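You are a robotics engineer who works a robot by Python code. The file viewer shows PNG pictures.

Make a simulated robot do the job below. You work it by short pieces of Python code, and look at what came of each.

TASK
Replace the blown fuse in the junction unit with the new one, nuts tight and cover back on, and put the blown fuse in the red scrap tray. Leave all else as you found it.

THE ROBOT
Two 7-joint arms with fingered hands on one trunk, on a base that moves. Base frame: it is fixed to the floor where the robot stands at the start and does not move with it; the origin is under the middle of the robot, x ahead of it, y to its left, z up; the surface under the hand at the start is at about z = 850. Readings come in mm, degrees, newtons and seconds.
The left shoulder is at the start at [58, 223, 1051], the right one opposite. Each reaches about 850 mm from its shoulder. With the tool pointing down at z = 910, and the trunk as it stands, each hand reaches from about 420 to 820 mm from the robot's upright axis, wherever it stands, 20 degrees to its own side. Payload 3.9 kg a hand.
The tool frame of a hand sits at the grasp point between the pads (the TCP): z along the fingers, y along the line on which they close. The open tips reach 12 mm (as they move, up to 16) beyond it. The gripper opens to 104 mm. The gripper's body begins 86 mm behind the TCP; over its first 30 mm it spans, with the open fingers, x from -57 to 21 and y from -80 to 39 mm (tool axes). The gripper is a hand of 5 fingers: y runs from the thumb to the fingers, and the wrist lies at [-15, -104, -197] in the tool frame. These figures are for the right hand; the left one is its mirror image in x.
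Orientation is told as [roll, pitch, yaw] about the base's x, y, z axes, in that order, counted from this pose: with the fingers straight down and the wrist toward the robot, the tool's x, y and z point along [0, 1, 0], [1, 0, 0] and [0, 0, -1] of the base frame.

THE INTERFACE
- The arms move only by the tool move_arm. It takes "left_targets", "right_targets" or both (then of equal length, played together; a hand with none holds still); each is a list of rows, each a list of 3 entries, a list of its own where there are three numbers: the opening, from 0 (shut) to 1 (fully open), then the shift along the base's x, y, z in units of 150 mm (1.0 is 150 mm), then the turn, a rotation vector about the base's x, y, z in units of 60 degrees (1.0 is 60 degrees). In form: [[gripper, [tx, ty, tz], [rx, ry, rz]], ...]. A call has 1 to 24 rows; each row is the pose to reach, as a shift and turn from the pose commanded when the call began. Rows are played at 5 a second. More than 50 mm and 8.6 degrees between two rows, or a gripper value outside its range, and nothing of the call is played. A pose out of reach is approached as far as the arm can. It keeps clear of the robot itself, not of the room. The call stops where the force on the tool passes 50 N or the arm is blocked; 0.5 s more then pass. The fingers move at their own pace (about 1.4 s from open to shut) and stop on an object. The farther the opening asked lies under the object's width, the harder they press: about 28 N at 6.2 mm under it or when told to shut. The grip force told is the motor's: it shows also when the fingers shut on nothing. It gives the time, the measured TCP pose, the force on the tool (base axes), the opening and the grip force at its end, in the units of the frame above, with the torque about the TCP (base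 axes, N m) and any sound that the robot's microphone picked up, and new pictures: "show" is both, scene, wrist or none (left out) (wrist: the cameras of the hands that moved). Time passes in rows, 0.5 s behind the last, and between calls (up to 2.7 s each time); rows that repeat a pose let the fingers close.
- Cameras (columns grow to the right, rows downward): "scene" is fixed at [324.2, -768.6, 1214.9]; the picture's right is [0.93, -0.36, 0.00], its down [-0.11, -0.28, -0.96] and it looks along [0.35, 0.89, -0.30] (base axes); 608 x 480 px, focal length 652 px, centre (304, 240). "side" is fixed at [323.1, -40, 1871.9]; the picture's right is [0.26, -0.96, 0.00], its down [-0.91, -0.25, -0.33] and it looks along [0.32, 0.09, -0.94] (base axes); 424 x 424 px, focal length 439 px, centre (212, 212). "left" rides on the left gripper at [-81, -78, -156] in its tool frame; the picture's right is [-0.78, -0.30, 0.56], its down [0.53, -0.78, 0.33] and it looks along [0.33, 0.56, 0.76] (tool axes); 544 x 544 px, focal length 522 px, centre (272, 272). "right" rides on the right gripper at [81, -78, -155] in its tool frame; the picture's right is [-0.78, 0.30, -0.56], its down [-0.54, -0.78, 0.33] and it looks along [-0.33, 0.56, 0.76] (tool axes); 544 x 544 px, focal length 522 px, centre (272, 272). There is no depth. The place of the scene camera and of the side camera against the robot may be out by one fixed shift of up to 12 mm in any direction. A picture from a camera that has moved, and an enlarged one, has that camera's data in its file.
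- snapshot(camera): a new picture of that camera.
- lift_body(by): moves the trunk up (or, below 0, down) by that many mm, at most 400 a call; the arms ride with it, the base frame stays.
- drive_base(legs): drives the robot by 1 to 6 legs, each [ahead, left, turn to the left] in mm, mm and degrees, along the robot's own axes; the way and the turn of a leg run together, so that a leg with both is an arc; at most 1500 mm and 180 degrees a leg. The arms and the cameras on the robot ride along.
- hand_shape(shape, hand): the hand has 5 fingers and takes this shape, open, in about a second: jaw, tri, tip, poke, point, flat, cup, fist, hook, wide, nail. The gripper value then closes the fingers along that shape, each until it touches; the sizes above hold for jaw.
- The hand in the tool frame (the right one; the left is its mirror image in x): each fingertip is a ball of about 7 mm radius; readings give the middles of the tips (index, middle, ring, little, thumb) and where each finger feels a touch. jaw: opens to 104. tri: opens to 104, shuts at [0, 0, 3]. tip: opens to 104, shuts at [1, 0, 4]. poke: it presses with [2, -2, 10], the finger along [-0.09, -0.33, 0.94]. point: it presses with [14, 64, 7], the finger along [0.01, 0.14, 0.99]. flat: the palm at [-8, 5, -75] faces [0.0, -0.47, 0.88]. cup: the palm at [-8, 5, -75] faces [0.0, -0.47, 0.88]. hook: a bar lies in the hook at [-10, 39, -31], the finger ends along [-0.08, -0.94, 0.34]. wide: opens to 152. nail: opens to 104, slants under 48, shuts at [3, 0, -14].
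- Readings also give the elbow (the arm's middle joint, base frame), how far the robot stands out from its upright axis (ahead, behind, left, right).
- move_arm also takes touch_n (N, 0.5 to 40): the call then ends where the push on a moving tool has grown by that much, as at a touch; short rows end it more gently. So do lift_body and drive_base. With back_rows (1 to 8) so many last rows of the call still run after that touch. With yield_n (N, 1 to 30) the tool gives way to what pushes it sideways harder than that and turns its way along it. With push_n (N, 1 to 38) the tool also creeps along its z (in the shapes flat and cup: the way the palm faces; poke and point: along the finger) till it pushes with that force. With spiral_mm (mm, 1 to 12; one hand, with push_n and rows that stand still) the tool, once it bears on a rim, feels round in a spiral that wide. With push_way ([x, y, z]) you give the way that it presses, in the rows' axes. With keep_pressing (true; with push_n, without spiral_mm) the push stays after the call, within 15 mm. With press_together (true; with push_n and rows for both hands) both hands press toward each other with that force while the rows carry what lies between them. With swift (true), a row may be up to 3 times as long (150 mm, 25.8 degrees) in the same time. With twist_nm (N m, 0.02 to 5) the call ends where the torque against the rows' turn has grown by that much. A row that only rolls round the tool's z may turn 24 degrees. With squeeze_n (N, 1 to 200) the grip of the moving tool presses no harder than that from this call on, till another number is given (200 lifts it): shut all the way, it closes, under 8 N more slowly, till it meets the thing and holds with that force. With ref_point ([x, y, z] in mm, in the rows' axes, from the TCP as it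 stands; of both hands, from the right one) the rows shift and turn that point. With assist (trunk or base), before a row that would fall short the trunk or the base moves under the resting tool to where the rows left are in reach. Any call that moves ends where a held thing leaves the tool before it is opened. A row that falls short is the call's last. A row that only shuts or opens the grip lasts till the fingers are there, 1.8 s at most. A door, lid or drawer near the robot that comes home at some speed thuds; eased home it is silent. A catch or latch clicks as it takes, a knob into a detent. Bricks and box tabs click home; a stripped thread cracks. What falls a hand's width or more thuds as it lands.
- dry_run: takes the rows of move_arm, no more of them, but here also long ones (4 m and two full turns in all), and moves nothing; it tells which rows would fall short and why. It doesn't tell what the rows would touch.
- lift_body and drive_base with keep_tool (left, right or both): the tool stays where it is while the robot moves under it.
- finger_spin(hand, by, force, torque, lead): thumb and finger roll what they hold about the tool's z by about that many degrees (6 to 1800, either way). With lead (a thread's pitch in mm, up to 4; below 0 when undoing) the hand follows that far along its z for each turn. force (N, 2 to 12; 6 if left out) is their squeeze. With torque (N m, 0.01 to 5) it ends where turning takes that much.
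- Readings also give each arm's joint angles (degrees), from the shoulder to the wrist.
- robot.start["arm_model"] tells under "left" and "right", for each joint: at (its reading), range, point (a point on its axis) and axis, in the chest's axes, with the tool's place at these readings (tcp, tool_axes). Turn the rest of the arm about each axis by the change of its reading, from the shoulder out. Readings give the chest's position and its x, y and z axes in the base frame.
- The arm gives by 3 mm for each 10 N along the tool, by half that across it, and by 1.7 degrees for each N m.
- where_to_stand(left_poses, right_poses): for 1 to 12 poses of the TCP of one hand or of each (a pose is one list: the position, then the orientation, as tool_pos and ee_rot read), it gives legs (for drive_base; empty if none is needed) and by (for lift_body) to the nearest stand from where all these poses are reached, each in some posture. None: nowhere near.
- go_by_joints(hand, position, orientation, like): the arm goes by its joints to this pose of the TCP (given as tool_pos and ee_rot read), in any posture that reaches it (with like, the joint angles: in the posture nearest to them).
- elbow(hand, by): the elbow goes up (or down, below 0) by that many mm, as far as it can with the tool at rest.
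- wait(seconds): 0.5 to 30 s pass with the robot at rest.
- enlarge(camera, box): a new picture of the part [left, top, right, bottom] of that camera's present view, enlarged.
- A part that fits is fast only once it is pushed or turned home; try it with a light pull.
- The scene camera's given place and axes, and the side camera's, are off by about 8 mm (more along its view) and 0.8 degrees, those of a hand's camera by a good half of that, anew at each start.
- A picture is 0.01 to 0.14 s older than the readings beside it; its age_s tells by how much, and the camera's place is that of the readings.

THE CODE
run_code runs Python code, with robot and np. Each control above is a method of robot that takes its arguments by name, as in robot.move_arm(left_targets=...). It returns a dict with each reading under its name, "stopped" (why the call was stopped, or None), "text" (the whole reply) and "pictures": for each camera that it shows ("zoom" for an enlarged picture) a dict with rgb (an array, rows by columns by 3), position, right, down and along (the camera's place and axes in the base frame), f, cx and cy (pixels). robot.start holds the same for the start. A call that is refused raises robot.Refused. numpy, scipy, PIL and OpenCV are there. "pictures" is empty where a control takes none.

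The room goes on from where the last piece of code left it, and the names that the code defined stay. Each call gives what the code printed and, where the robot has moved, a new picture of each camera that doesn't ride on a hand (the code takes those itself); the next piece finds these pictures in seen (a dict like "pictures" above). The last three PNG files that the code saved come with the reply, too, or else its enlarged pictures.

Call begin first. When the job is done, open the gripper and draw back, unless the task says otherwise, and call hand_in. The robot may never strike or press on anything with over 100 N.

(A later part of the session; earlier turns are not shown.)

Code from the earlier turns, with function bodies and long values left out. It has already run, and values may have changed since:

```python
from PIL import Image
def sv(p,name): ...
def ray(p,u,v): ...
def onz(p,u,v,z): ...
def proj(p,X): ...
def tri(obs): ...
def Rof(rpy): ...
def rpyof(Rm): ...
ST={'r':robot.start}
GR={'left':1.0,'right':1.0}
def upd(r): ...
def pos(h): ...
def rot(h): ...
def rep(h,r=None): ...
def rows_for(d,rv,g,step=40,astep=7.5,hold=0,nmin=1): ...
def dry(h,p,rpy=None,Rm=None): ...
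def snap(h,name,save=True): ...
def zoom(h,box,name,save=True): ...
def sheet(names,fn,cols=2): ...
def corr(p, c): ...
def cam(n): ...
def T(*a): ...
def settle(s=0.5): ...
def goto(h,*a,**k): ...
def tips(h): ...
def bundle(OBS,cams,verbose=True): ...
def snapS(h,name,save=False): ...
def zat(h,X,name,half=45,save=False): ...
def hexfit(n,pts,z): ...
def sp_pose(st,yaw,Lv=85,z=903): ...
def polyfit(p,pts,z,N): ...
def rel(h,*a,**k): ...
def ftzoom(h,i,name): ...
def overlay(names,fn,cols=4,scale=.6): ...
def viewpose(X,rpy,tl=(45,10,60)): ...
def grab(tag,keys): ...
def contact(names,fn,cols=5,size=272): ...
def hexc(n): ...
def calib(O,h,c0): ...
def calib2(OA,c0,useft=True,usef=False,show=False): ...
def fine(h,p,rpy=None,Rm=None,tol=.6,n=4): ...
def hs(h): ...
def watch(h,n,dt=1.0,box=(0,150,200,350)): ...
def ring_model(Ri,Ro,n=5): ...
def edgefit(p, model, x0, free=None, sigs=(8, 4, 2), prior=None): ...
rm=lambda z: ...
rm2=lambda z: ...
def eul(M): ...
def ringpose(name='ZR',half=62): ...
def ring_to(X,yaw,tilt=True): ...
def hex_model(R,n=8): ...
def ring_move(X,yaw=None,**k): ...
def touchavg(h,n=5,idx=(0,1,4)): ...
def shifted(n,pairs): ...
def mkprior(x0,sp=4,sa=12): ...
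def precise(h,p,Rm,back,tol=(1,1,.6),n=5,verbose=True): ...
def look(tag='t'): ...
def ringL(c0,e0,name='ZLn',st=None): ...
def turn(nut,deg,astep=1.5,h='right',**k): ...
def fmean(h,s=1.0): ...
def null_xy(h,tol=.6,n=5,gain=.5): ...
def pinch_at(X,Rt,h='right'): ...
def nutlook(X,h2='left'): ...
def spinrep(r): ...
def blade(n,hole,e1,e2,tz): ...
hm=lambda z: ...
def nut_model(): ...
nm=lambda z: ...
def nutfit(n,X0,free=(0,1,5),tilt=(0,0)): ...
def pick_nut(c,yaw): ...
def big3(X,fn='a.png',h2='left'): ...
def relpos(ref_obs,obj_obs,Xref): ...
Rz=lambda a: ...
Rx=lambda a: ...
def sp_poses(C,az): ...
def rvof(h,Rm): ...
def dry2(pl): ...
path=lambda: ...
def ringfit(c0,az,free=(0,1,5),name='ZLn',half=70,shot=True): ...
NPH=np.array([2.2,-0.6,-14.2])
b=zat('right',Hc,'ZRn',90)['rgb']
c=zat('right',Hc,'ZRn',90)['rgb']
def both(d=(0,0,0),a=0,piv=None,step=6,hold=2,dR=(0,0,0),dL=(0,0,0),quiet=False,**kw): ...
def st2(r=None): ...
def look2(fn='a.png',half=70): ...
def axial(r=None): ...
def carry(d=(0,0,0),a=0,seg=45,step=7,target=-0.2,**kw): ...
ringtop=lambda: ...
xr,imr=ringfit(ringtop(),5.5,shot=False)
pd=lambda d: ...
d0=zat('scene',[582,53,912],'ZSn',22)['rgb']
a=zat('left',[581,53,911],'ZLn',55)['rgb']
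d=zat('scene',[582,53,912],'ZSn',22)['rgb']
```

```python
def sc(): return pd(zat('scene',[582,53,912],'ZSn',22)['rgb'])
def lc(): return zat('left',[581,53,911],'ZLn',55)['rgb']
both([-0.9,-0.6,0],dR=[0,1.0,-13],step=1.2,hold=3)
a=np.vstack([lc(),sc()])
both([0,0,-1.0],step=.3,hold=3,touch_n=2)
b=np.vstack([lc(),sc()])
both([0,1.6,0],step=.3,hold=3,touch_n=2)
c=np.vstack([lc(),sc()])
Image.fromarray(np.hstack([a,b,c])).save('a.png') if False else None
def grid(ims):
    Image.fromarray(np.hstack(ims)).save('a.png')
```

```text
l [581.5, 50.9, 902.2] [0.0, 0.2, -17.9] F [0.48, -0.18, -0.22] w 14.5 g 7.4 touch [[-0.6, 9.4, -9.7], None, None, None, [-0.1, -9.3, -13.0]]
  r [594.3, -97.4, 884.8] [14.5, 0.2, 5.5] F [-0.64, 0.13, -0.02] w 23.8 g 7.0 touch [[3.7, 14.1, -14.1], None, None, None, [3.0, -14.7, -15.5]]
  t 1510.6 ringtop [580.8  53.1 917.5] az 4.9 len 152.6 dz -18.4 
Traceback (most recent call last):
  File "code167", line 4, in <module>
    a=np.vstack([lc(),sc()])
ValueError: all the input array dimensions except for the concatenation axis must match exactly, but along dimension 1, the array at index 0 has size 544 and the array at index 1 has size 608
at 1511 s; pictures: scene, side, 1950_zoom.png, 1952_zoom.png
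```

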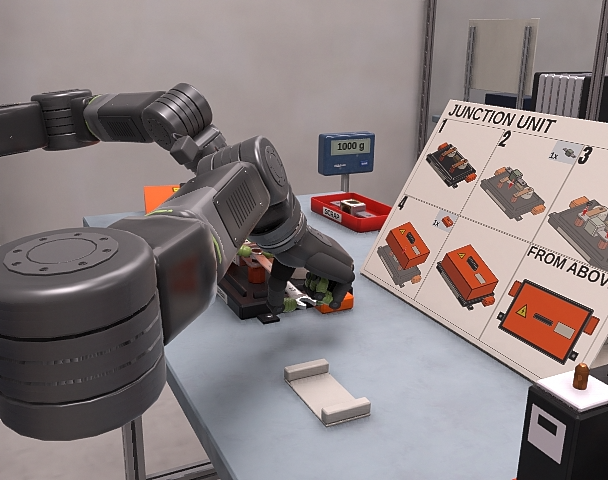

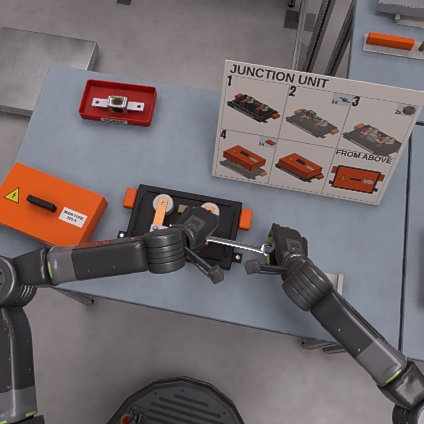

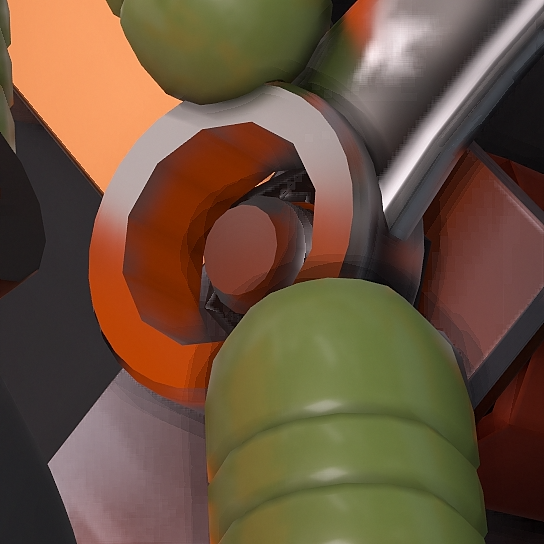

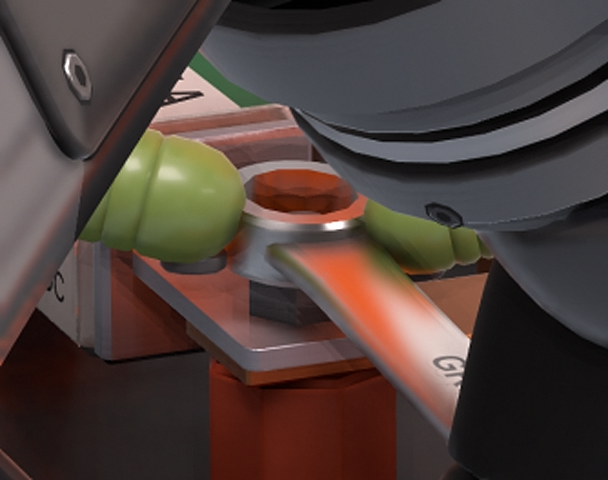

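```python
def sc(): return pd(zat('scene',[582,53,912],'ZSn',22)['rgb'])[:480,32:576]
def lk(): return np.vstack([lc(),sc()])
def grid(ims): Image.fromarray(np.hstack(ims)).save('a.png')
both([-0.9,-0.2,0],step=.3,hold=3)
a=lk()
both([0,0,-1.2],step=.3,hold=3,touch_n=2)
b=lk()
grid([a,b])
```

```text
l [578.9, 48.8, 902.0] [0.0, 0.1, -17.9] F [0.68, -0.97, 1.24] w 14.8 g 3.8 touch [[-2.4, 8.8, -9.8], None, None, None, [0.1, -10.4, -12.2]]
  r [593.0, -97.7, 883.8] [14.5, 0.2, 5.6] F [-0.6, 1.2, -0.27] w 23.8 g 7.0 touch [[3.1, 13.9, -13.8], None, None, None, [3.5, -15.1, -14.9]]
  t 1512.8 ringtop [578.2  51.  917.3] az 5.5 len 150.9 dz -19.2 
  l [578.7, 48.6, 902.0] [0.0, 0.2, -17.9] F [0.1, -1.0, 1.4] w 14.6 g 6.9 touch [[-2.8, 10.0, -8.6], None, None, None, [1.4, -10.2, -11.3]]
  r [592.7, -98.0, 883.3] [14.5, 0.2, 5.5] F [-0.9, 0.5, 1.1] w 23.8 g 6.8 touch [[3.6, 14.7, -13.7], None, None, None, [2.7, -15.4, -15.5]]
  t 1514.2 ringtop [578.   50.8 917.3] az 5.4 len 151.0 dz -19.7 stopped in row 5 (left hand): the force on the tool changed by as much as was asked; the commanded pose now lies on the row's line, as far along as the tool got
at 1514 s; pictures: scene, side, a.png
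```

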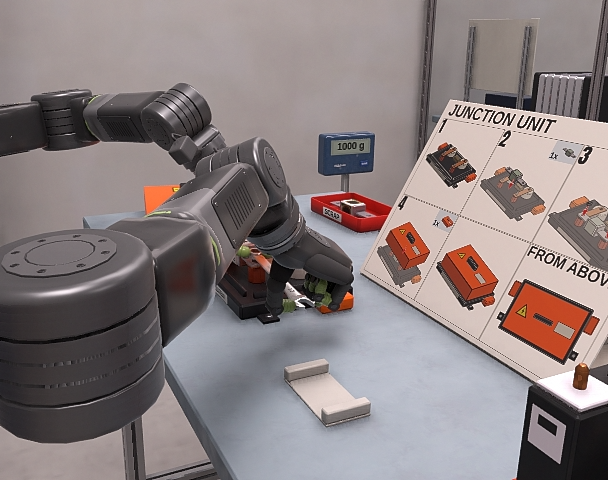

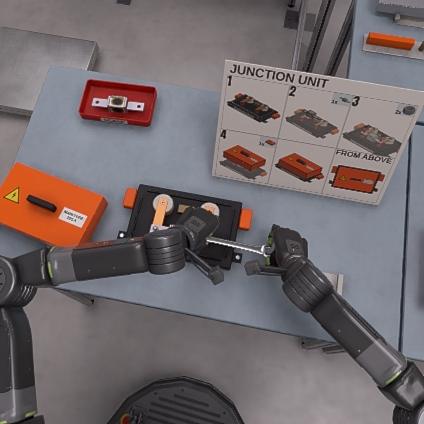

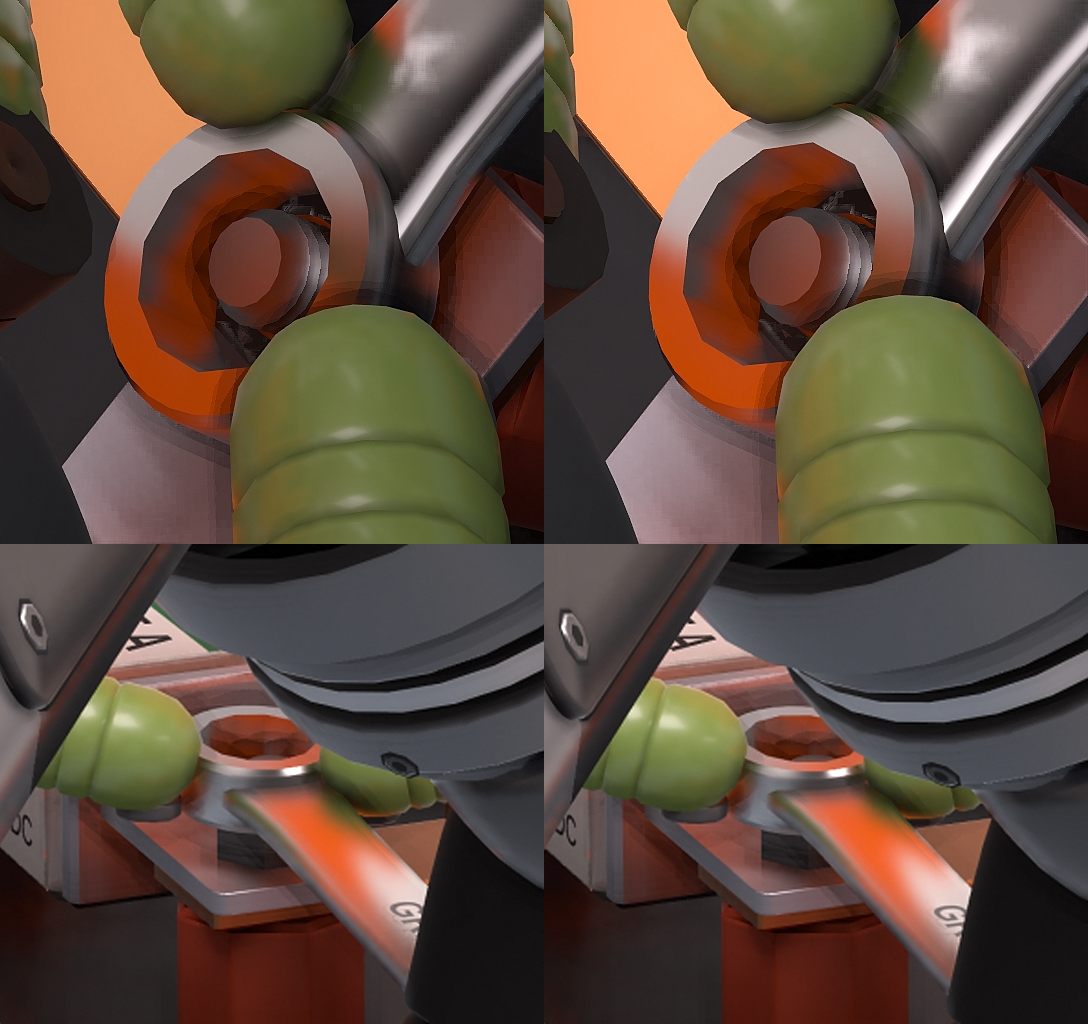

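```python
both([0.7,0.8,-0.2],dR=[0,0,5],step=.6,hold=3)
a=lk()
both([0,0,-0.8],dR=[0,-0.8,10],step=.8,hold=3,touch_n=3)
b=lk()
grid([a,b])
```

```text
l [579.4, 49.3, 902.2] [-0.1, 0.1, -17.9] F [0.24, -1.48, 1.19] w 15.4 g 5.3 touch [[-2.3, 8.9, -9.9], None, None, None, [1.2, -9.5, -10.5]]
  r [593.2, -96.7, 887.5] [14.5, 0.2, 5.5] F [-0.22, 0.64, -0.37] w 23.8 g 7.1 touch [[2.8, 14.7, -14.1], None, None, None, [3.3, -15.9, -15.4]]
  t 1517.1 ringtop [578.7  51.6 917.5] az 5.4 len 150.4 dz -15.7 
  l [580.4, 49.1, 903.3] [-0.1, 0.1, -17.9] F [2.79, -0.73, 4.67] w 14.4 g 6.1 touch [[-1.9, 9.0, -9.1], None, None, None, [1.0, -10.4, -10.6]]
  r [594.9, -97.8, 897.4] [14.5, 0.2, 5.5] F [-1.49, 1.56, -0.77] w 23.3 g 7.0 touch [[3.3, 14.1, -13.4], None, None, None, [3.6, -15.1, -15.0]]
  t 1520.3 ringtop [579.7  51.4 918.6] az 5.6 len 151.4 dz -6.9 stopped in row 14 (left hand): the force on the tool changed by as much as was asked; the commanded pose now lies on the row's line, as far along as the tool got
at 1520 s; pictures: scene, side, a.png
```

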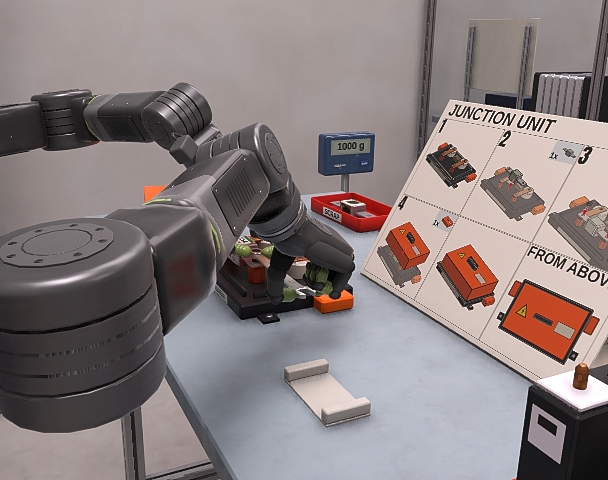

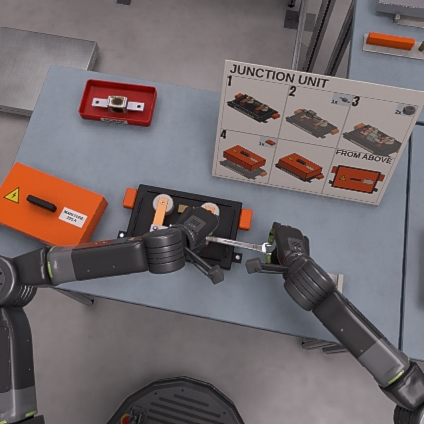

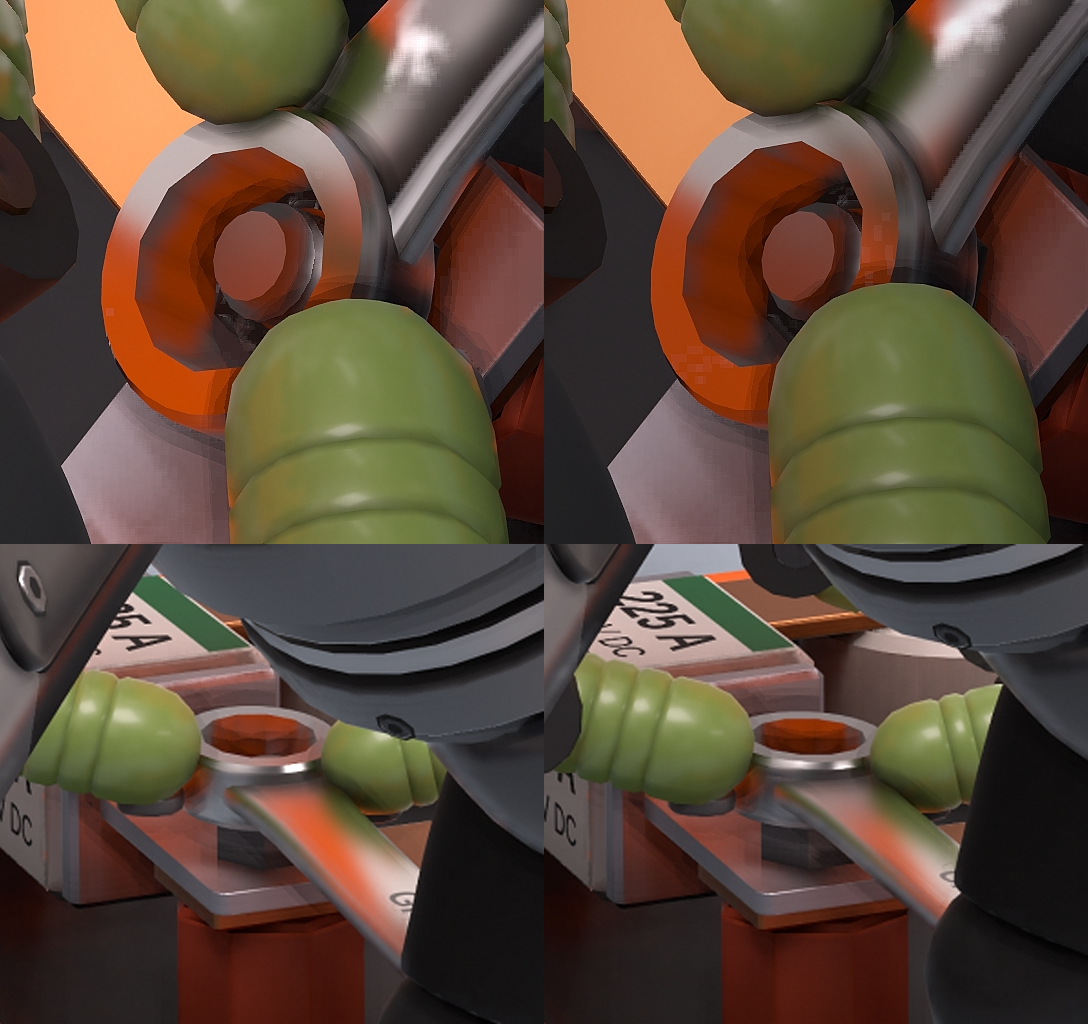

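```python
both([0,0,0],dL=[0.3,0,0.7],dR=[0,0.5,1.5],step=.5,hold=3)
ims=[lk()]
piv=pos('left')+rot('left')@np.array([3.0,-0.3,-14.0]);print(piv)
for i in range(3):
    r=both([0,0,0],a=-3,piv=piv,step=1.0,hold=3,touch_n=4)
    if r['stopped']: break
ims.append(lk());grid(ims)
```

```text
l [580.5, 49.1, 905.1] [-0.1, 0.1, -17.9] F [0.12, -0.29, -0.34] w 14.2 g 7.1 touch [[-1.9, 10.0, -9.2], None, None, None, [1.2, -9.5, -10.0]]
  r [595.2, -98.5, 898.4] [14.5, 0.2, 5.5] F [-0.41, 0.39, -0.81] w 23.6 g 7.3 touch [[3.0, 14.5, -14.5], None, None, None, [4.7, -14.8, -14.1]]
  t 1521.8 ringtop [579.8  51.4 920.4] az 5.7 len 152.1 dz -7.7 
[581.2  52.1 919.1]
  l [580.2, 49.4, 905.1] [-0.1, 0.2, -20.9] F [-0.37, -0.84, -0.01] w 13.7 g 7.2 touch [[-2.2, 9.5, -9.2], None, None, None, [1.6, -9.9, -9.7]]
  r [585.4, -98.5, 899.3] [14.7, 0.4, 2.5] F [0.01, 0.95, -0.47] w 23.4 g 7.1 touch [[3.8, 14.0, -14.7], None, None, None, [3.0, -14.6, -13.6]]
  t 1524.2 ringtop [579.6  51.7 920.4] az 2.0 len 151.8 dz -6.8 
  l [579.8, 49.6, 904.9] [-0.2, 0.3, -24.1] F [0.48, 0.11, -0.03] w 13.7 g 7.0 touch [[-1.8, 10.6, -8.6], None, None, None, [0.9, -10.0, -9.6]]
  r [576.6, -98.3, 897.8] [14.6, 0.4, -0.3] F [-0.29, 0.15, -0.31] w 23.6 g 6.6 touch [[2.8, 14.3, -13.8], None, None, None, [3.2, -15.4, -14.0]]
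  t 1526.6 ringtop [579.4  51.9 920.2] az -1.2 len 151.7 dz -8.1 
  l [580.3, 49.5, 904.6] [-0.3, -0.2, -26.8] F [0.5, 0.48, 0.42] w 13.7 g 7.1 touch [[-3.5, 10.7, -9.2], None, None, None, [0.8, -10.0, -10.3]]
  r [569.9, -96.2, 899.1] [14.5, 0.1, -3.5] F [-0.22, -0.57, -0.55] w 23.6 g 6.9 touch [[3.0, 13.7, -13.8], None, None, None, [3.3, -15.2, -14.4]]
  t 1529.0 ringtop [579.9  51.9 919.9] az -4.1 len 149.9 dz -6.5
at 1529 s; pictures: scene, side, a.png
```

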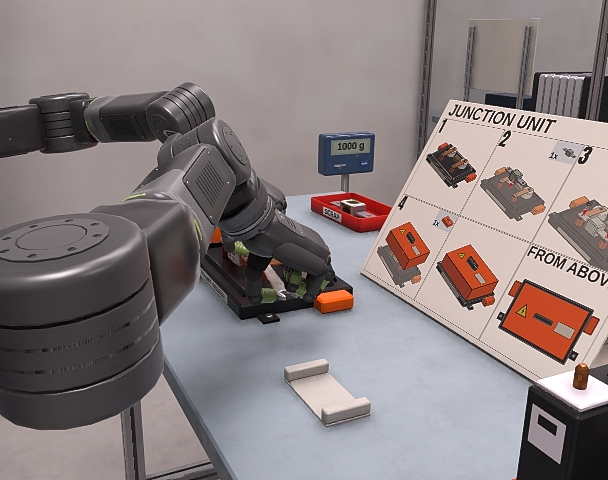

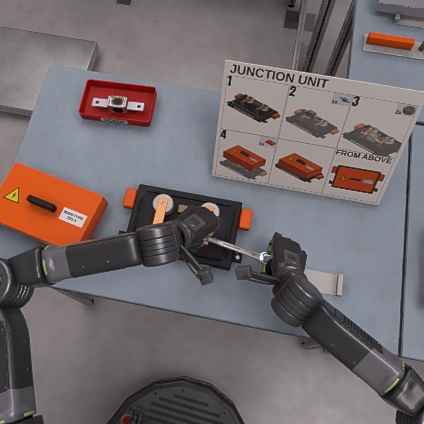

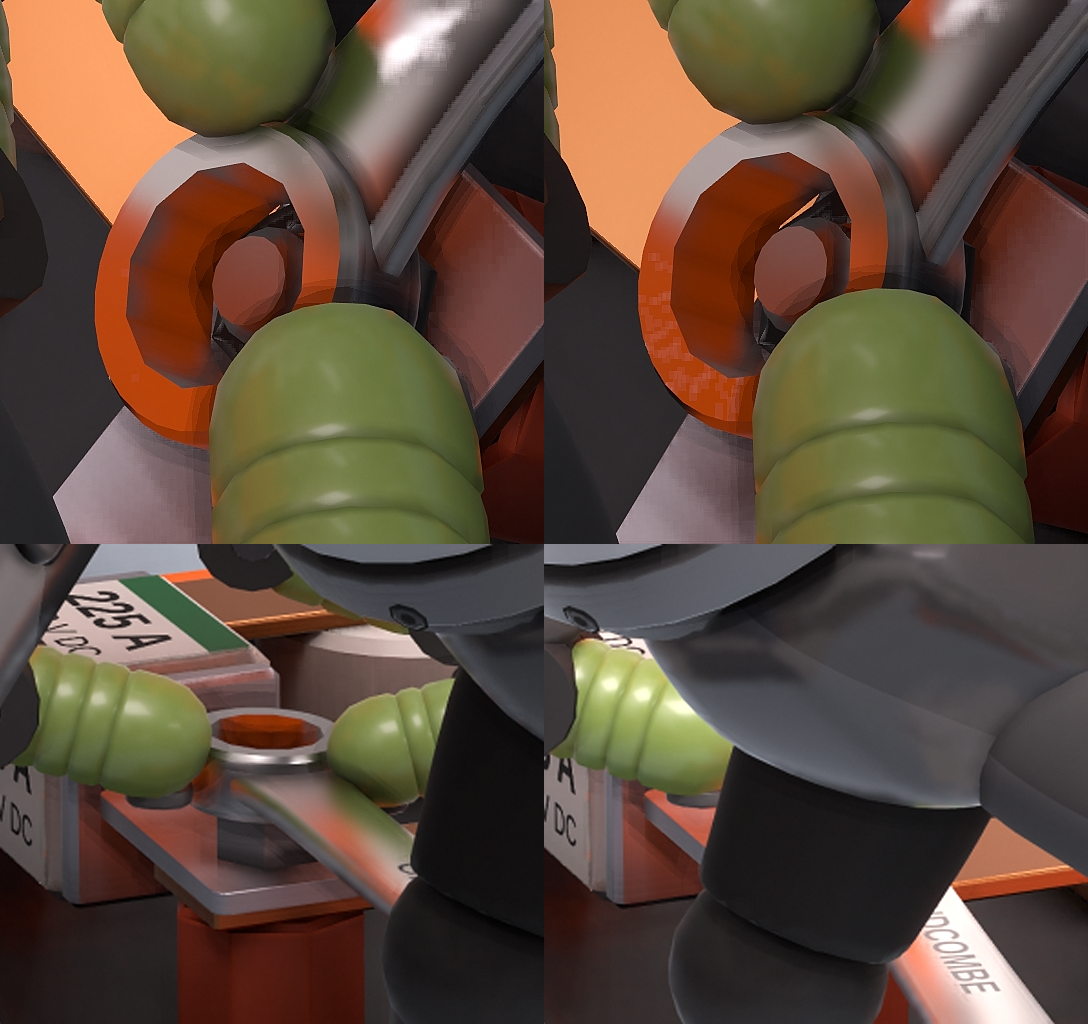

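```python
th=np.linspace(0,2*np.pi,40,endpoint=False)
def circ_model(r): 
    Pm=np.c_[r*np.cos(th),r*np.sin(th),0*th];Nm=np.c_[np.cos(th),np.sin(th),0*th];return lambda z:(Pm,Nm)
def studfit(c0,r=3.05):
    p=cam('ZLn');m=circ_model(r);best=None
    for dx in (-1.5,0,1.5):
        for dy in (-1.5,0,1.5):
            x,s_,im=edgefit(p,m,[c0[0]+dx,c0[1]+dy,914.2,0,0,0],free=(0,1),sigs=(5,2.5))
            if best is None or s_>best[1]:best=(x,s_,im)
    return best
def azm():
    d=pos('right')+rot('right')@NPH-ringtop();return np.degrees(np.arctan2(d[1],d[0]))+90
def offs(st,zr=916.7):
    zat('left',[*st,911],'ZLn',55)
    xs,ss,ims_=studfit(st)
    xr,imr=ringfit([xs[0],xs[1],zr],azm(),shot=False)
    m=(ims_==[255,0,0]).all(2);imr[m]=[0,0,255]
    print('  stud',np.round(xs[:2],1),round(ss,1),'ring-stud',np.round(xr[:2]-xs[:2],2),'ring yaw',round(xr[5],1));return xr[:2]-xs[:2],imr
RT=np.array([3.0,-0.6,-13.5])
o,im1=offs([581,53])
piv=ringtop()
for i in range(4):
    c,u=axial()
    r=both([0,0,0],a=(-24.5-azm())/(4-i),piv=piv,step=1.6,hold=2,dR=-u*np.clip(c*.4,-1,1),touch_n=4,quiet=i<3)
    if r['stopped']: break
o,im2=offs([581,53]);grid([im1,im2])
```

```text
ring [581.2  53.7 916.7   0.    0.   -5.4] score 3.3 in tool [  4.1  -1.  -12.1]
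  stud [580.7  53.3] 5.4 ring-stud [0.5 0.4] ring yaw -5.4
  l [579.3, 50.0, 904.6] [-0.3, 0.0, -46.8] F [-0.16, -1.91, -0.19] w 13.9 g 6.8 touch [[-1.8, 10.1, -8.7], None, None, None, [0.1, -10.0, -10.1]]
  r [519.1, -85.3, 899.4] [14.6, 0.3, -23.1] F [0.25, 1.56, -0.7] w 23.9 g 6.7 touch [[4.1, 14.2, -14.2], None, None, None, [2.7, -14.5, -15.3]]
  t 1538.6 ringtop [581.1  52.5 918.1] az -24.4 len 152.6 dz -4.4 
  ring [582.4  54.  916.7   0.    0.  -25.2] score 3.4 in tool [  5.   -0.8 -12.1]
  stud [581.7  53.9] 5.6 ring-stud [0.8 0.1] ring yaw -25.2
at 1539 s; pictures: scene, side, a.png
```

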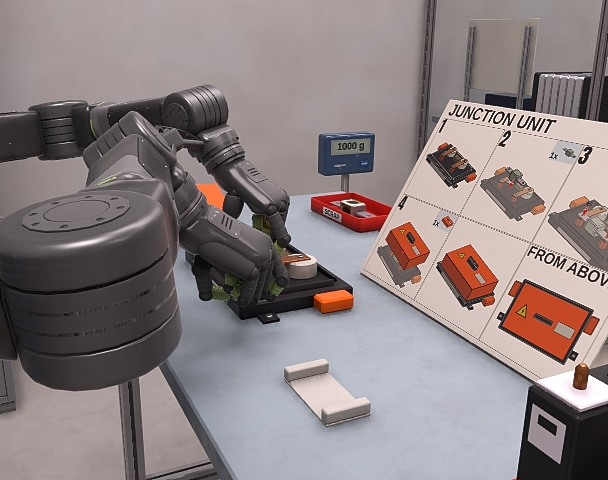

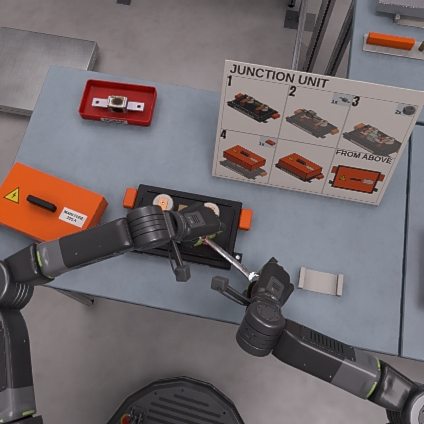

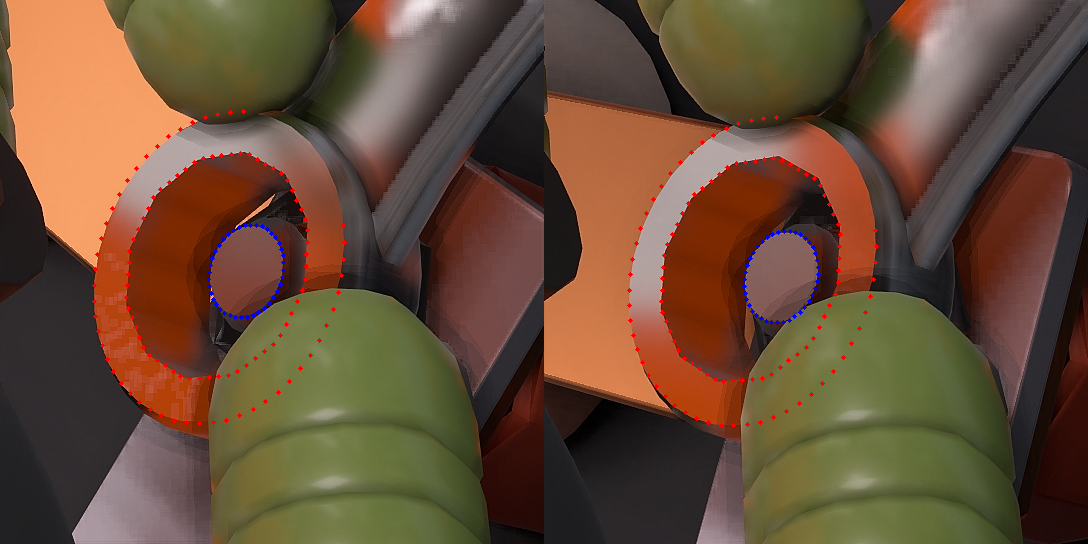

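```python
c,u=axial()
r=both([0,0,-3.5],dR=u*0.6+[0,0,1.5],step=.35,hold=2,touch_n=2.5)
settle();st2()
o,im1=offs([581.5,53.5]);grid([im1])
```

```text
l [579.2, 49.9, 899.5] [-0.3, 0.0, -46.8] F [0.18, -2.0, 0.62] w 13.9 g 6.2 touch [[-2.1, 9.6, -9.4], None, None, None, [0.9, -9.8, -10.8]]
  r [520.1, -84.1, 896.0] [14.6, 0.4, -23.2] F [-0.29, -0.32, -0.54] w 23.9 g 7.3 touch [[3.3, 14.1, -13.8], None, None, None, [3.5, -14.9, -15.2]]
  t 1541.2 ringtop [581.   52.4 913. ] az -24.2 len 151.0 dz -2.7 
  l [579.2, 49.9, 899.5] [-0.3, 0.0, -46.8] F [-0.28, -1.37, 0.01] w 13.9 g 7.4 touch [[-1.7, 9.9, -8.8], None, None, None, [0.6, -10.5, -8.7]]
  r [520.1, -84.0, 896.2] [14.6, 0.4, -23.2] F [-0.34, -0.23, -0.44] w 23.9 g 7.2 touch [[2.9, 14.4, -14.6], None, None, None, [3.2, -15.3, -15.2]]
  t 1541.7 ringtop [581.   52.4 913. ] az -24.2 len 150.9 dz -2.5 
  ring [579.9  52.6 916.7   0.    0.  -24.8] score 3.1 in tool [  2.3  -1.5 -17.2]
  stud [581.6  52.5] 5.7 ring-stud [-1.6  0.1] ring yaw -24.8
at 1542 s; pictures: scene, side, a.png
```

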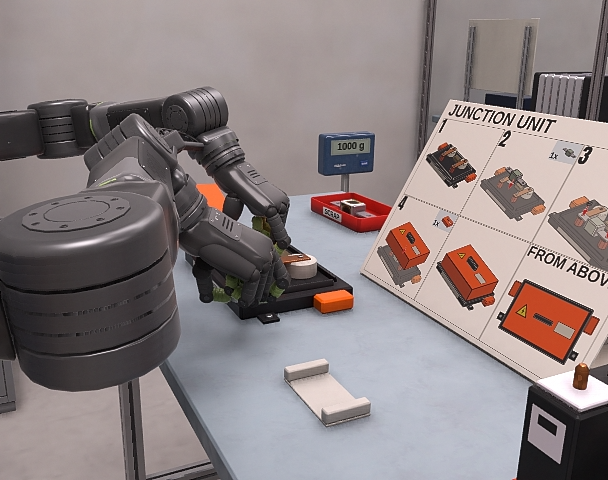

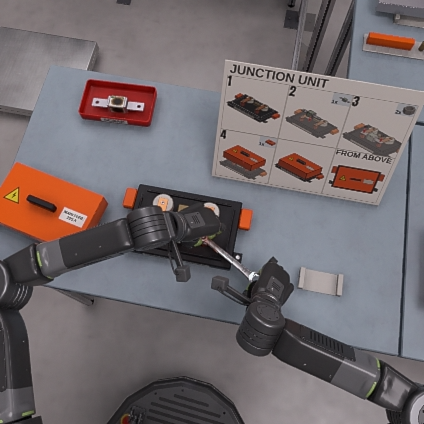

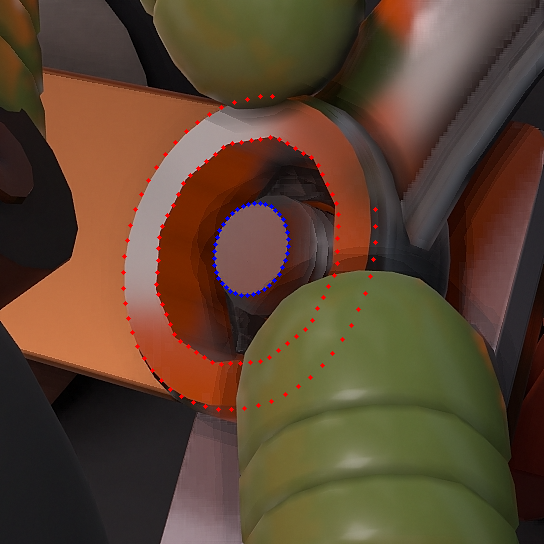

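```python
r=both([0,0,-4.2],dL=[0,-0.7,0],dR=[0,0,-1.5],step=.4,hold=2,touch_n=3)
settle();st2()
o,im1=offs([581.5,53.5],zr=911);grid([im1])
```

```text
l [578.9, 49.8, 896.9] [-0.3, 0.0, -46.8] F [0.29, -0.36, 2.25] w 14.1 g 7.3 touch [[-2.6, 10.0, -9.0], None, None, None, [0.9, -9.5, -10.0]]
  r [518.6, -83.5, 890.7] [14.7, 0.3, -23.1] F [-0.65, -0.81, -0.8] w 24.1 g 7.0 touch [[3.3, 14.3, -14.4], None, None, None, [2.5, -15.1, -14.9]]
  t 1545.3 ringtop [580.7  52.3 910.4] az -24.8 len 150.9 dz -5.4 
  l [578.9, 49.8, 896.9] [-0.3, 0.0, -46.8] F [-0.3, -0.41, 2.34] w 14.1 g 7.1 touch [[-2.7, 10.0, -9.6], None, None, None, [0.8, -10.0, -10.4]]
  r [518.6, -83.5, 890.8] [14.7, 0.3, -23.1] F [-0.65, -1.22, -0.4] w 24.1 g 6.6 touch [[2.6, 13.6, -13.7], None, None, None, [2.0, -14.7, -15.1]]
  t 1545.8 ringtop [580.7  52.3 910.4] az -24.8 len 150.9 dz -5.3 
  ring [582.7  51.8 911.    0.    0.  -25.2] score 3.6 in tool [  4.1   1.1 -14.1]
  stud [582.2  51.9] 5.4 ring-stud [ 0.4 -0. ] ring yaw -25.2
at 1546 s; pictures: scene, side, a.png
```

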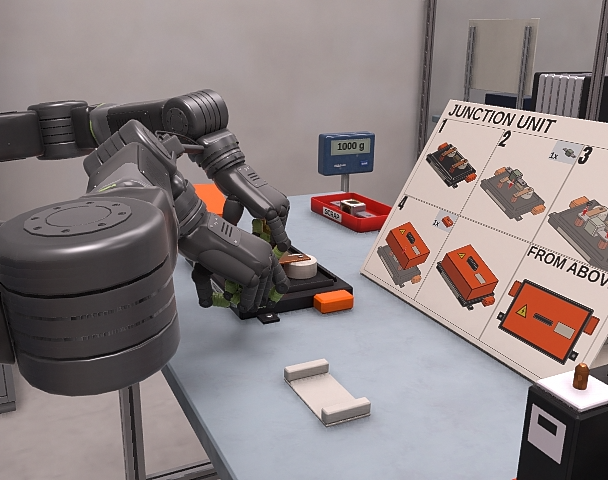

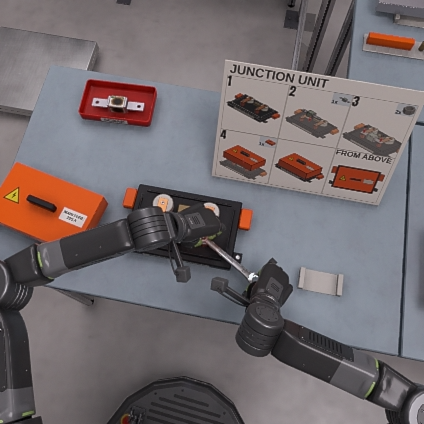

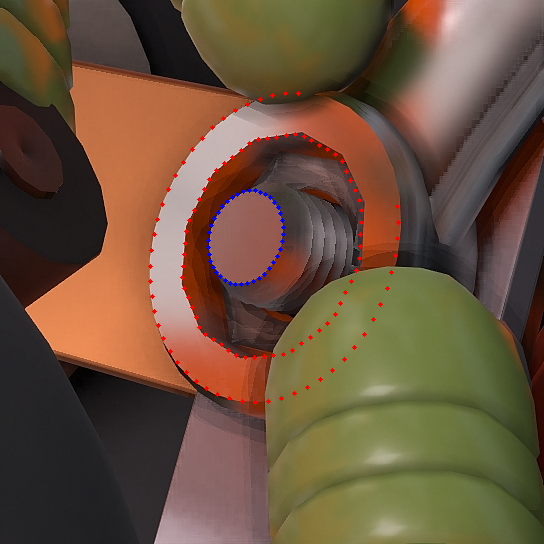

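```python
def torq(nut,r=None):
    r=r or ST['r'];M=0
    out=[]
    for h in('left','right'):
        F=np.array(r.get(h+'_mean force') or r[h+'_wrist_force']);a=pos(h)-nut
        out.append(np.cross(a,F)[2]/1000+r[h+'_moment'][2])
    H=pos('right')+rot('right')@NPH;d=H-nut;az=np.degrees(np.arctan2(d[1],d[0]))+90
    F=np.array(r.get('right_mean force') or r['right_wrist_force'])@Rz(az);t=r.get('right_touch') or [None]*5
    print(' az',round(az,1),'Mnut',round(out[1],2),'(L',round(out[0],2),') FR(t,r,z)',np.round(F,1),'FL',r.get('left_mean force'),'wR',r['right_grip_width'],r['right_grasp_force'],t[0],t[4],'tips',r['right_fingertips'][0],r['right_fingertips'][4],'wL',r['left_grip_width'])
    return out[1]
nutR=np.array([580.8,52.3,906.])
for i in range(6):
    r=both([0,0,0],a=-1,piv=nutR,step=.9,hold=3,touch_n=5,quiet=True)
    if torq(nutR)>0.6 or r['stopped']: break
o,im1=offs([581.5,53.5],zr=911);b=zat('right',pos('right')+rot('right')@NPH,'ZRn',90)['rgb'];grid([im1,b])
```

```text
az -25.1 Mnut -0.02 (L 0.04 ) FR(t,r,z) [-0.3 -0.3 -0.3] FL [-0.57, -0.42, 2.64] wR 24.1 7.1 [3.3, 13.9, -14.1] [2.6, -15.4, -14.6] tips [2.4, 19.4, -13.3] [1.6, -19.8, -15.0] wL 14.1
 az -26.3 Mnut 0.01 (L 0.05 ) FR(t,r,z) [ 0.1 -0.6 -0.7] FL [-0.28, -1.09, 2.73] wR 24.1 7.4 [2.7, 14.1, -13.7] [2.0, -15.0, -14.9] tips [2.4, 19.4, -13.3] [1.6, -19.8, -15.0] wL 14.3
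 az -26.8 Mnut -0.04 (L 0.03 ) FR(t,r,z) [-0.1 -2.2 -0. ] FL [-0.41, -0.23, 3.06] wR 24.0 7.1 [3.2, 13.6, -14.3] [1.7, -15.2, -14.9] tips [2.4, 19.4, -13.3] [0.5, -19.8, -14.5] wL 14.3
 az -28.0 Mnut 0.02 (L 0.05 ) FR(t,r,z) [ 0.1 -0.8 -0.3] FL [-1.11, -0.85, 3.22] wR 23.8 7.0 [3.2, 13.4, -14.1] [2.7, -15.7, -15.1] tips [2.4, 19.4, -13.3] [2.0, -20.1, -15.4] wL 14.3
 az -29.0 Mnut 0.06 (L 0.06 ) FR(t,r,z) [ 0.3 -1.1 -0.3] FL [-0.08, -0.76, 3.53] wR 23.8 6.7 [1.9, 14.4, -13.8] [4.0, -14.7, -15.3] tips [2.4, 19.4, -13.3] [3.8, -20.2, -15.1] wL 14.4
 az -30.3 Mnut 0.1 (L 0.05 ) FR(t,r,z) [ 0.5 -0.2 -0.2] FL [-2.33, 0.26, 3.3] wR 23.8 7.2 [2.6, 13.6, -13.7] [2.7, -15.2, -15.1] tips [2.4, 19.4, -13.3] [1.9, -20.0, -15.0] wL 14.4
  ring [582.3  53.3 911.    0.    0.  -31.7] score 3.8 in tool [  5.   -0.6 -14.5]
  stud [582.1  53.4] 5.4 ring-stud [ 0.2 -0.1] ring yaw -31.7
at 1554 s; pictures: scene, side, a.png
```

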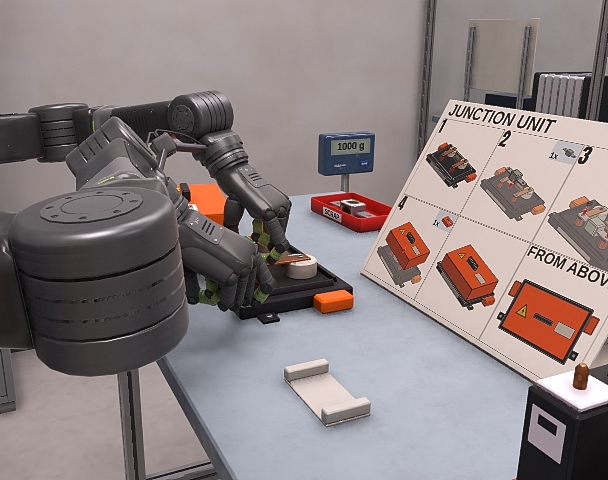

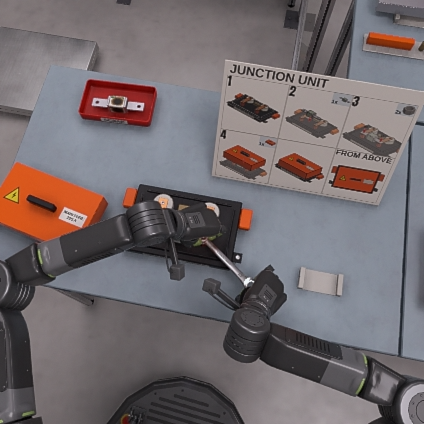

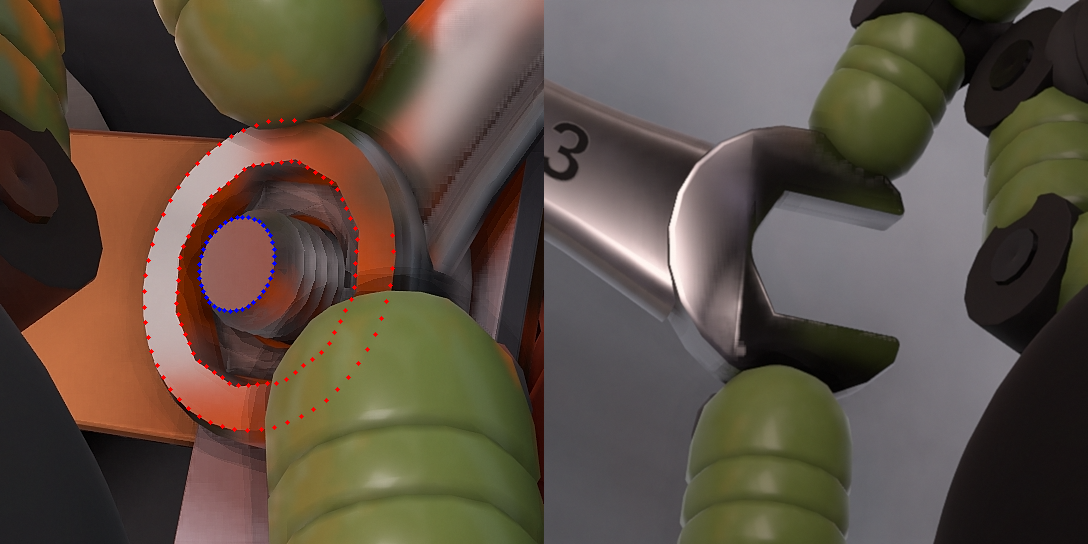

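```python
both([0,0,0],dL=[-0.6,0,0.4],step=.5,hold=2,quiet=True)
for i in range(10):
    r=both([0,0,0],a=-1.5,piv=nutR,step=1.0,hold=3,touch_n=5,quiet=True)
    if torq(nutR)>0.6 or r['stopped']: break
o,im1=offs([581.5,53.5],zr=911);b=zat('right',pos('right')+rot('right')@NPH,'ZRn',90)['rgb'];grid([im1,b])
```

```text
az -31.4 Mnut 0.08 (L 0.17 ) FR(t,r,z) [ 0.4 -0.1  0.2] FL [1.63, -1.96, 0.64] wR 23.8 7.0 [3.4, 13.3, -14.0] [3.6, -15.7, -15.1] tips [2.4, 19.4, -13.3] [1.9, -20.0, -15.0] wL 14.0
 az -33.6 Mnut 0.06 (L 0.21 ) FR(t,r,z) [ 0.6 -0.7 -0.2] FL [2.24, -0.84, 0.79] wR 23.8 6.9 [3.2, 13.4, -14.2] [2.6, -15.2, -14.9] tips [2.4, 19.4, -13.3] [0.9, -19.4, -15.4] wL 13.9
 az -34.9 Mnut 0.08 (L 0.22 ) FR(t,r,z) [0.4 0.2 0.1] FL [0.73, 0.32, 0.89] wR 24.0 7.5 [3.5, 14.9, -13.8] [2.2, -14.8, -14.7] tips [2.4, 19.4, -13.3] [0.9, -19.4, -15.4] wL 13.8
 az -36.1 Mnut 0.05 (L 0.27 ) FR(t,r,z) [0.2 0.2 0.1] FL [-0.97, -1.23, 2.53] wR 24.0 7.0 [3.2, 14.4, -14.2] [2.4, -14.8, -15.2] tips [2.4, 19.4, -13.3] [0.9, -19.4, -15.4] wL 13.8
 az -37.8 Mnut 0.12 (L 0.29 ) FR(t,r,z) [ 0.7 -0.3 -0.3] FL [-1.64, -1.38, 2.05] wR 24.0 7.0 [3.0, 14.1, -14.4] [1.2, -15.0, -14.6] tips [2.4, 19.4, -13.3] [0.9, -19.4, -15.4] wL 13.8
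 az -39.3 Mnut 0.09 (L 0.17 ) FR(t,r,z) [ 0.5 -1.3 -0. ] FL [-0.2, -3.54, 2.13] wR 24.0 7.1 [2.7, 14.0, -14.2] [3.1, -14.6, -14.4] tips [2.4, 19.4, -13.3] [2.3, -20.3, -14.9] wL 12.7
 az -40.4 Mnut 0.02 (L 0.26 ) FR(t,r,z) [ 0.2  0.3 -0.2] FL [-1.46, -3.51, 2.51] wR 24.0 7.2 [3.3, 14.1, -14.3] [3.8, -14.0, -15.6] tips [2.4, 19.4, -13.3] [2.3, -20.3, -14.9] wL 12.7
 az -42.4 Mnut 0.06 (L 0.27 ) FR(t,r,z) [ 0.1 -0.  -0. ] FL [-2.47, -4.24, 2.29] wR 24.0 7.1 [2.6, 13.8, -14.6] [2.7, -15.3, -14.9] tips [2.4, 19.4, -13.3] [2.3, -20.3, -14.9] wL 12.2
  l [575.4, 46.9, 897.9] [0.1, 0.5, -65.4] F [-2.64, -5.0, 2.55] w 11.8 g 5.0 touch [[-2.2, 8.5, -8.6], None, None, None, [2.9, -36.7, -16.3]]
  r [477.7, -57.2, 890.2] [14.6, 0.2, -42.6] F [-0.32, 0.48, -0.13] w 24.0 g 7.0 touch [[3.0, 13.7, -13.6], None, None, None, [2.6, -14.7, -15.6]]
  t 1569.7 ringtop [577.9  48.6 911.4] az -43.7 len 147.2 dz -6.9 stopped in row 6 (left hand): the force on the tool changed by as much as was asked; the commanded pose now lies on the row's line, as far along as the tool got
 az -43.5 Mnut -0.05 (L 0.23 ) FR(t,r,z) [-0.6  0.1 -0.1] FL [-2.64, -5.0, 2.55] wR 24.0 7.0 [3.0, 13.7, -13.6] [2.6, -14.7, -15.6] tips [2.4, 19.4, -13.3] [2.3, -20.3, -14.9] wL 11.8
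  ring [582.7  52.8 911.    0.    0.  -43.7] score 3.8 in tool [  9.1  -2.4 -13.1]
  stud [582.4  52.9] 5.5 ring-stud [ 0.3 -0.1] ring yaw -43.7
at 1570 s; pictures: scene, side, a.png
```

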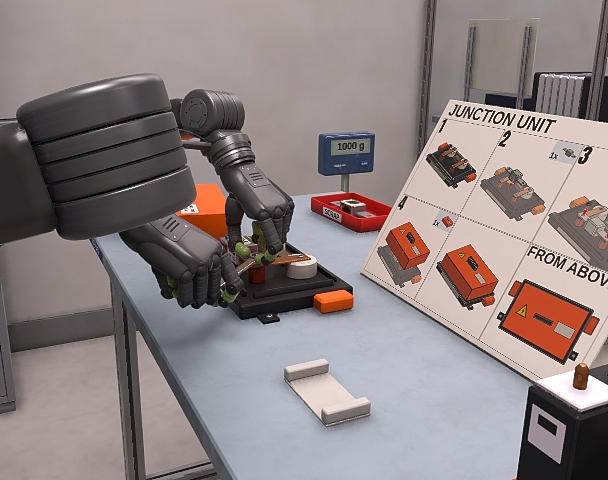

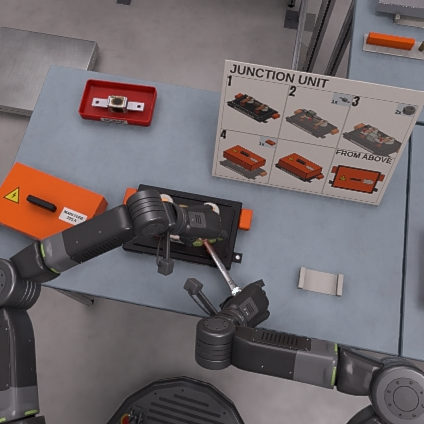

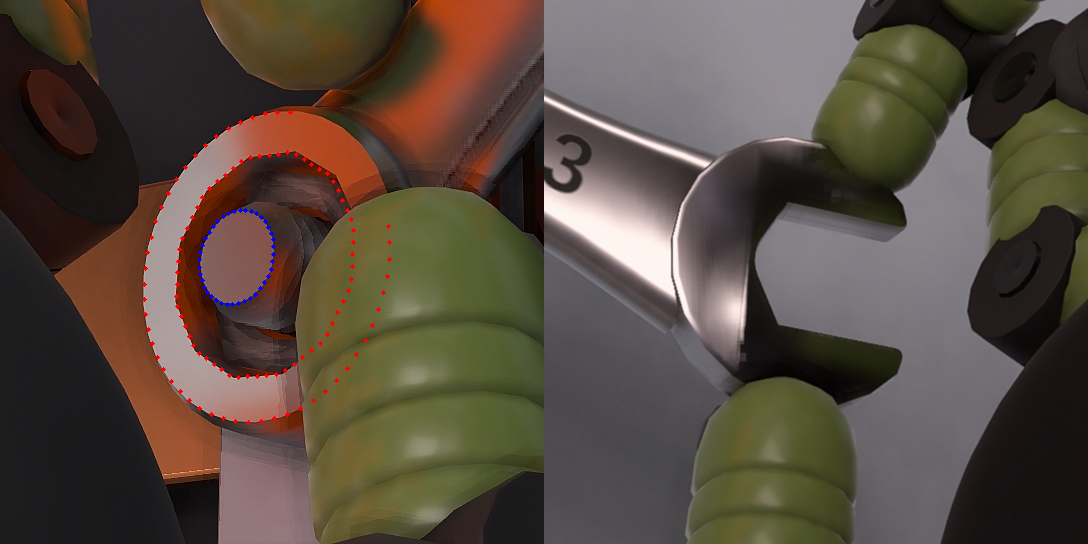

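```python
ty=rot('left')[:,1];print(ty)
GR['left']=19/104
rows=[[(12+7*f)/104,list((ty*4*f+[0,0,1.0*f])/150),[0,0,0]] for f in (.33,.66,1,1)]
r=upd(robot.move_arm(left_targets=rows));rep('left');hs('left')
rel('left',[0,0,16],step=2,hold=2);hs('left')
torq(nutR)
o,im1=offs([581.5,53.5],zr=911);b=zat('right',pos('right')+rot('right')@NPH,'ZRn',90)['rgb'];grid([im1,b])
```

```text
[ 0.4 -0.9 -0. ]
left t 1570.8 pos [577.5, 43.7, 899.3] rot [-0.2, 0.1, -65.7] F [-1.6, -1.5, 1.9] M [0.09, 0.0, 0.04] w 19.6 g 0.1 stop None
  tips [[-2.4, 17.2, -14.1], [7.8, -2.5, -54.5], [25.0, -6.7, -63.6], [37.4, -7.3, -67.5], [-6.1, -18.8, -17.1]] 
  touch [None, None, None, None, [2.6, -40.1, -17.1]]
left t 1573.1 pos [578.6, 45.4, 914.5] rot [-0.2, 0.0, -65.7] F [-0.5, -0.7, 0.4] M [0.0, 0.0, -0.01] w 19.5 g 0.1 stop None
  tips [[-2.8, 17.2, -14.5], [8.2, -3.1, -48.4], [24.4, -7.2, -55.8], [36.3, -8.6, -62.3], [-1.9, -16.9, -15.2]] 
  touch None
 az -43.4 Mnut 0.12 (L -0.01 ) FR(t,r,z) [ 0.8 -1.3 -0.1] FL [-0.04, -0.2, 0.04] wR 24.0 6.9 [3.1, 14.6, -13.8] [2.8, -15.0, -14.7] tips [2.4, 19.4, -13.3] [2.3, -20.3, -14.9] wL 19.5
  ring [580.8  53.9 911.    0.    0.  -45.4] score 2.2 in tool [ 5.5 -6.8  3.5]
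  stud [579.7  50.4] 1.9 ring-stud [1.1 3.5] ring yaw -45.4
at 1573 s; pictures: scene, side, a.png
```

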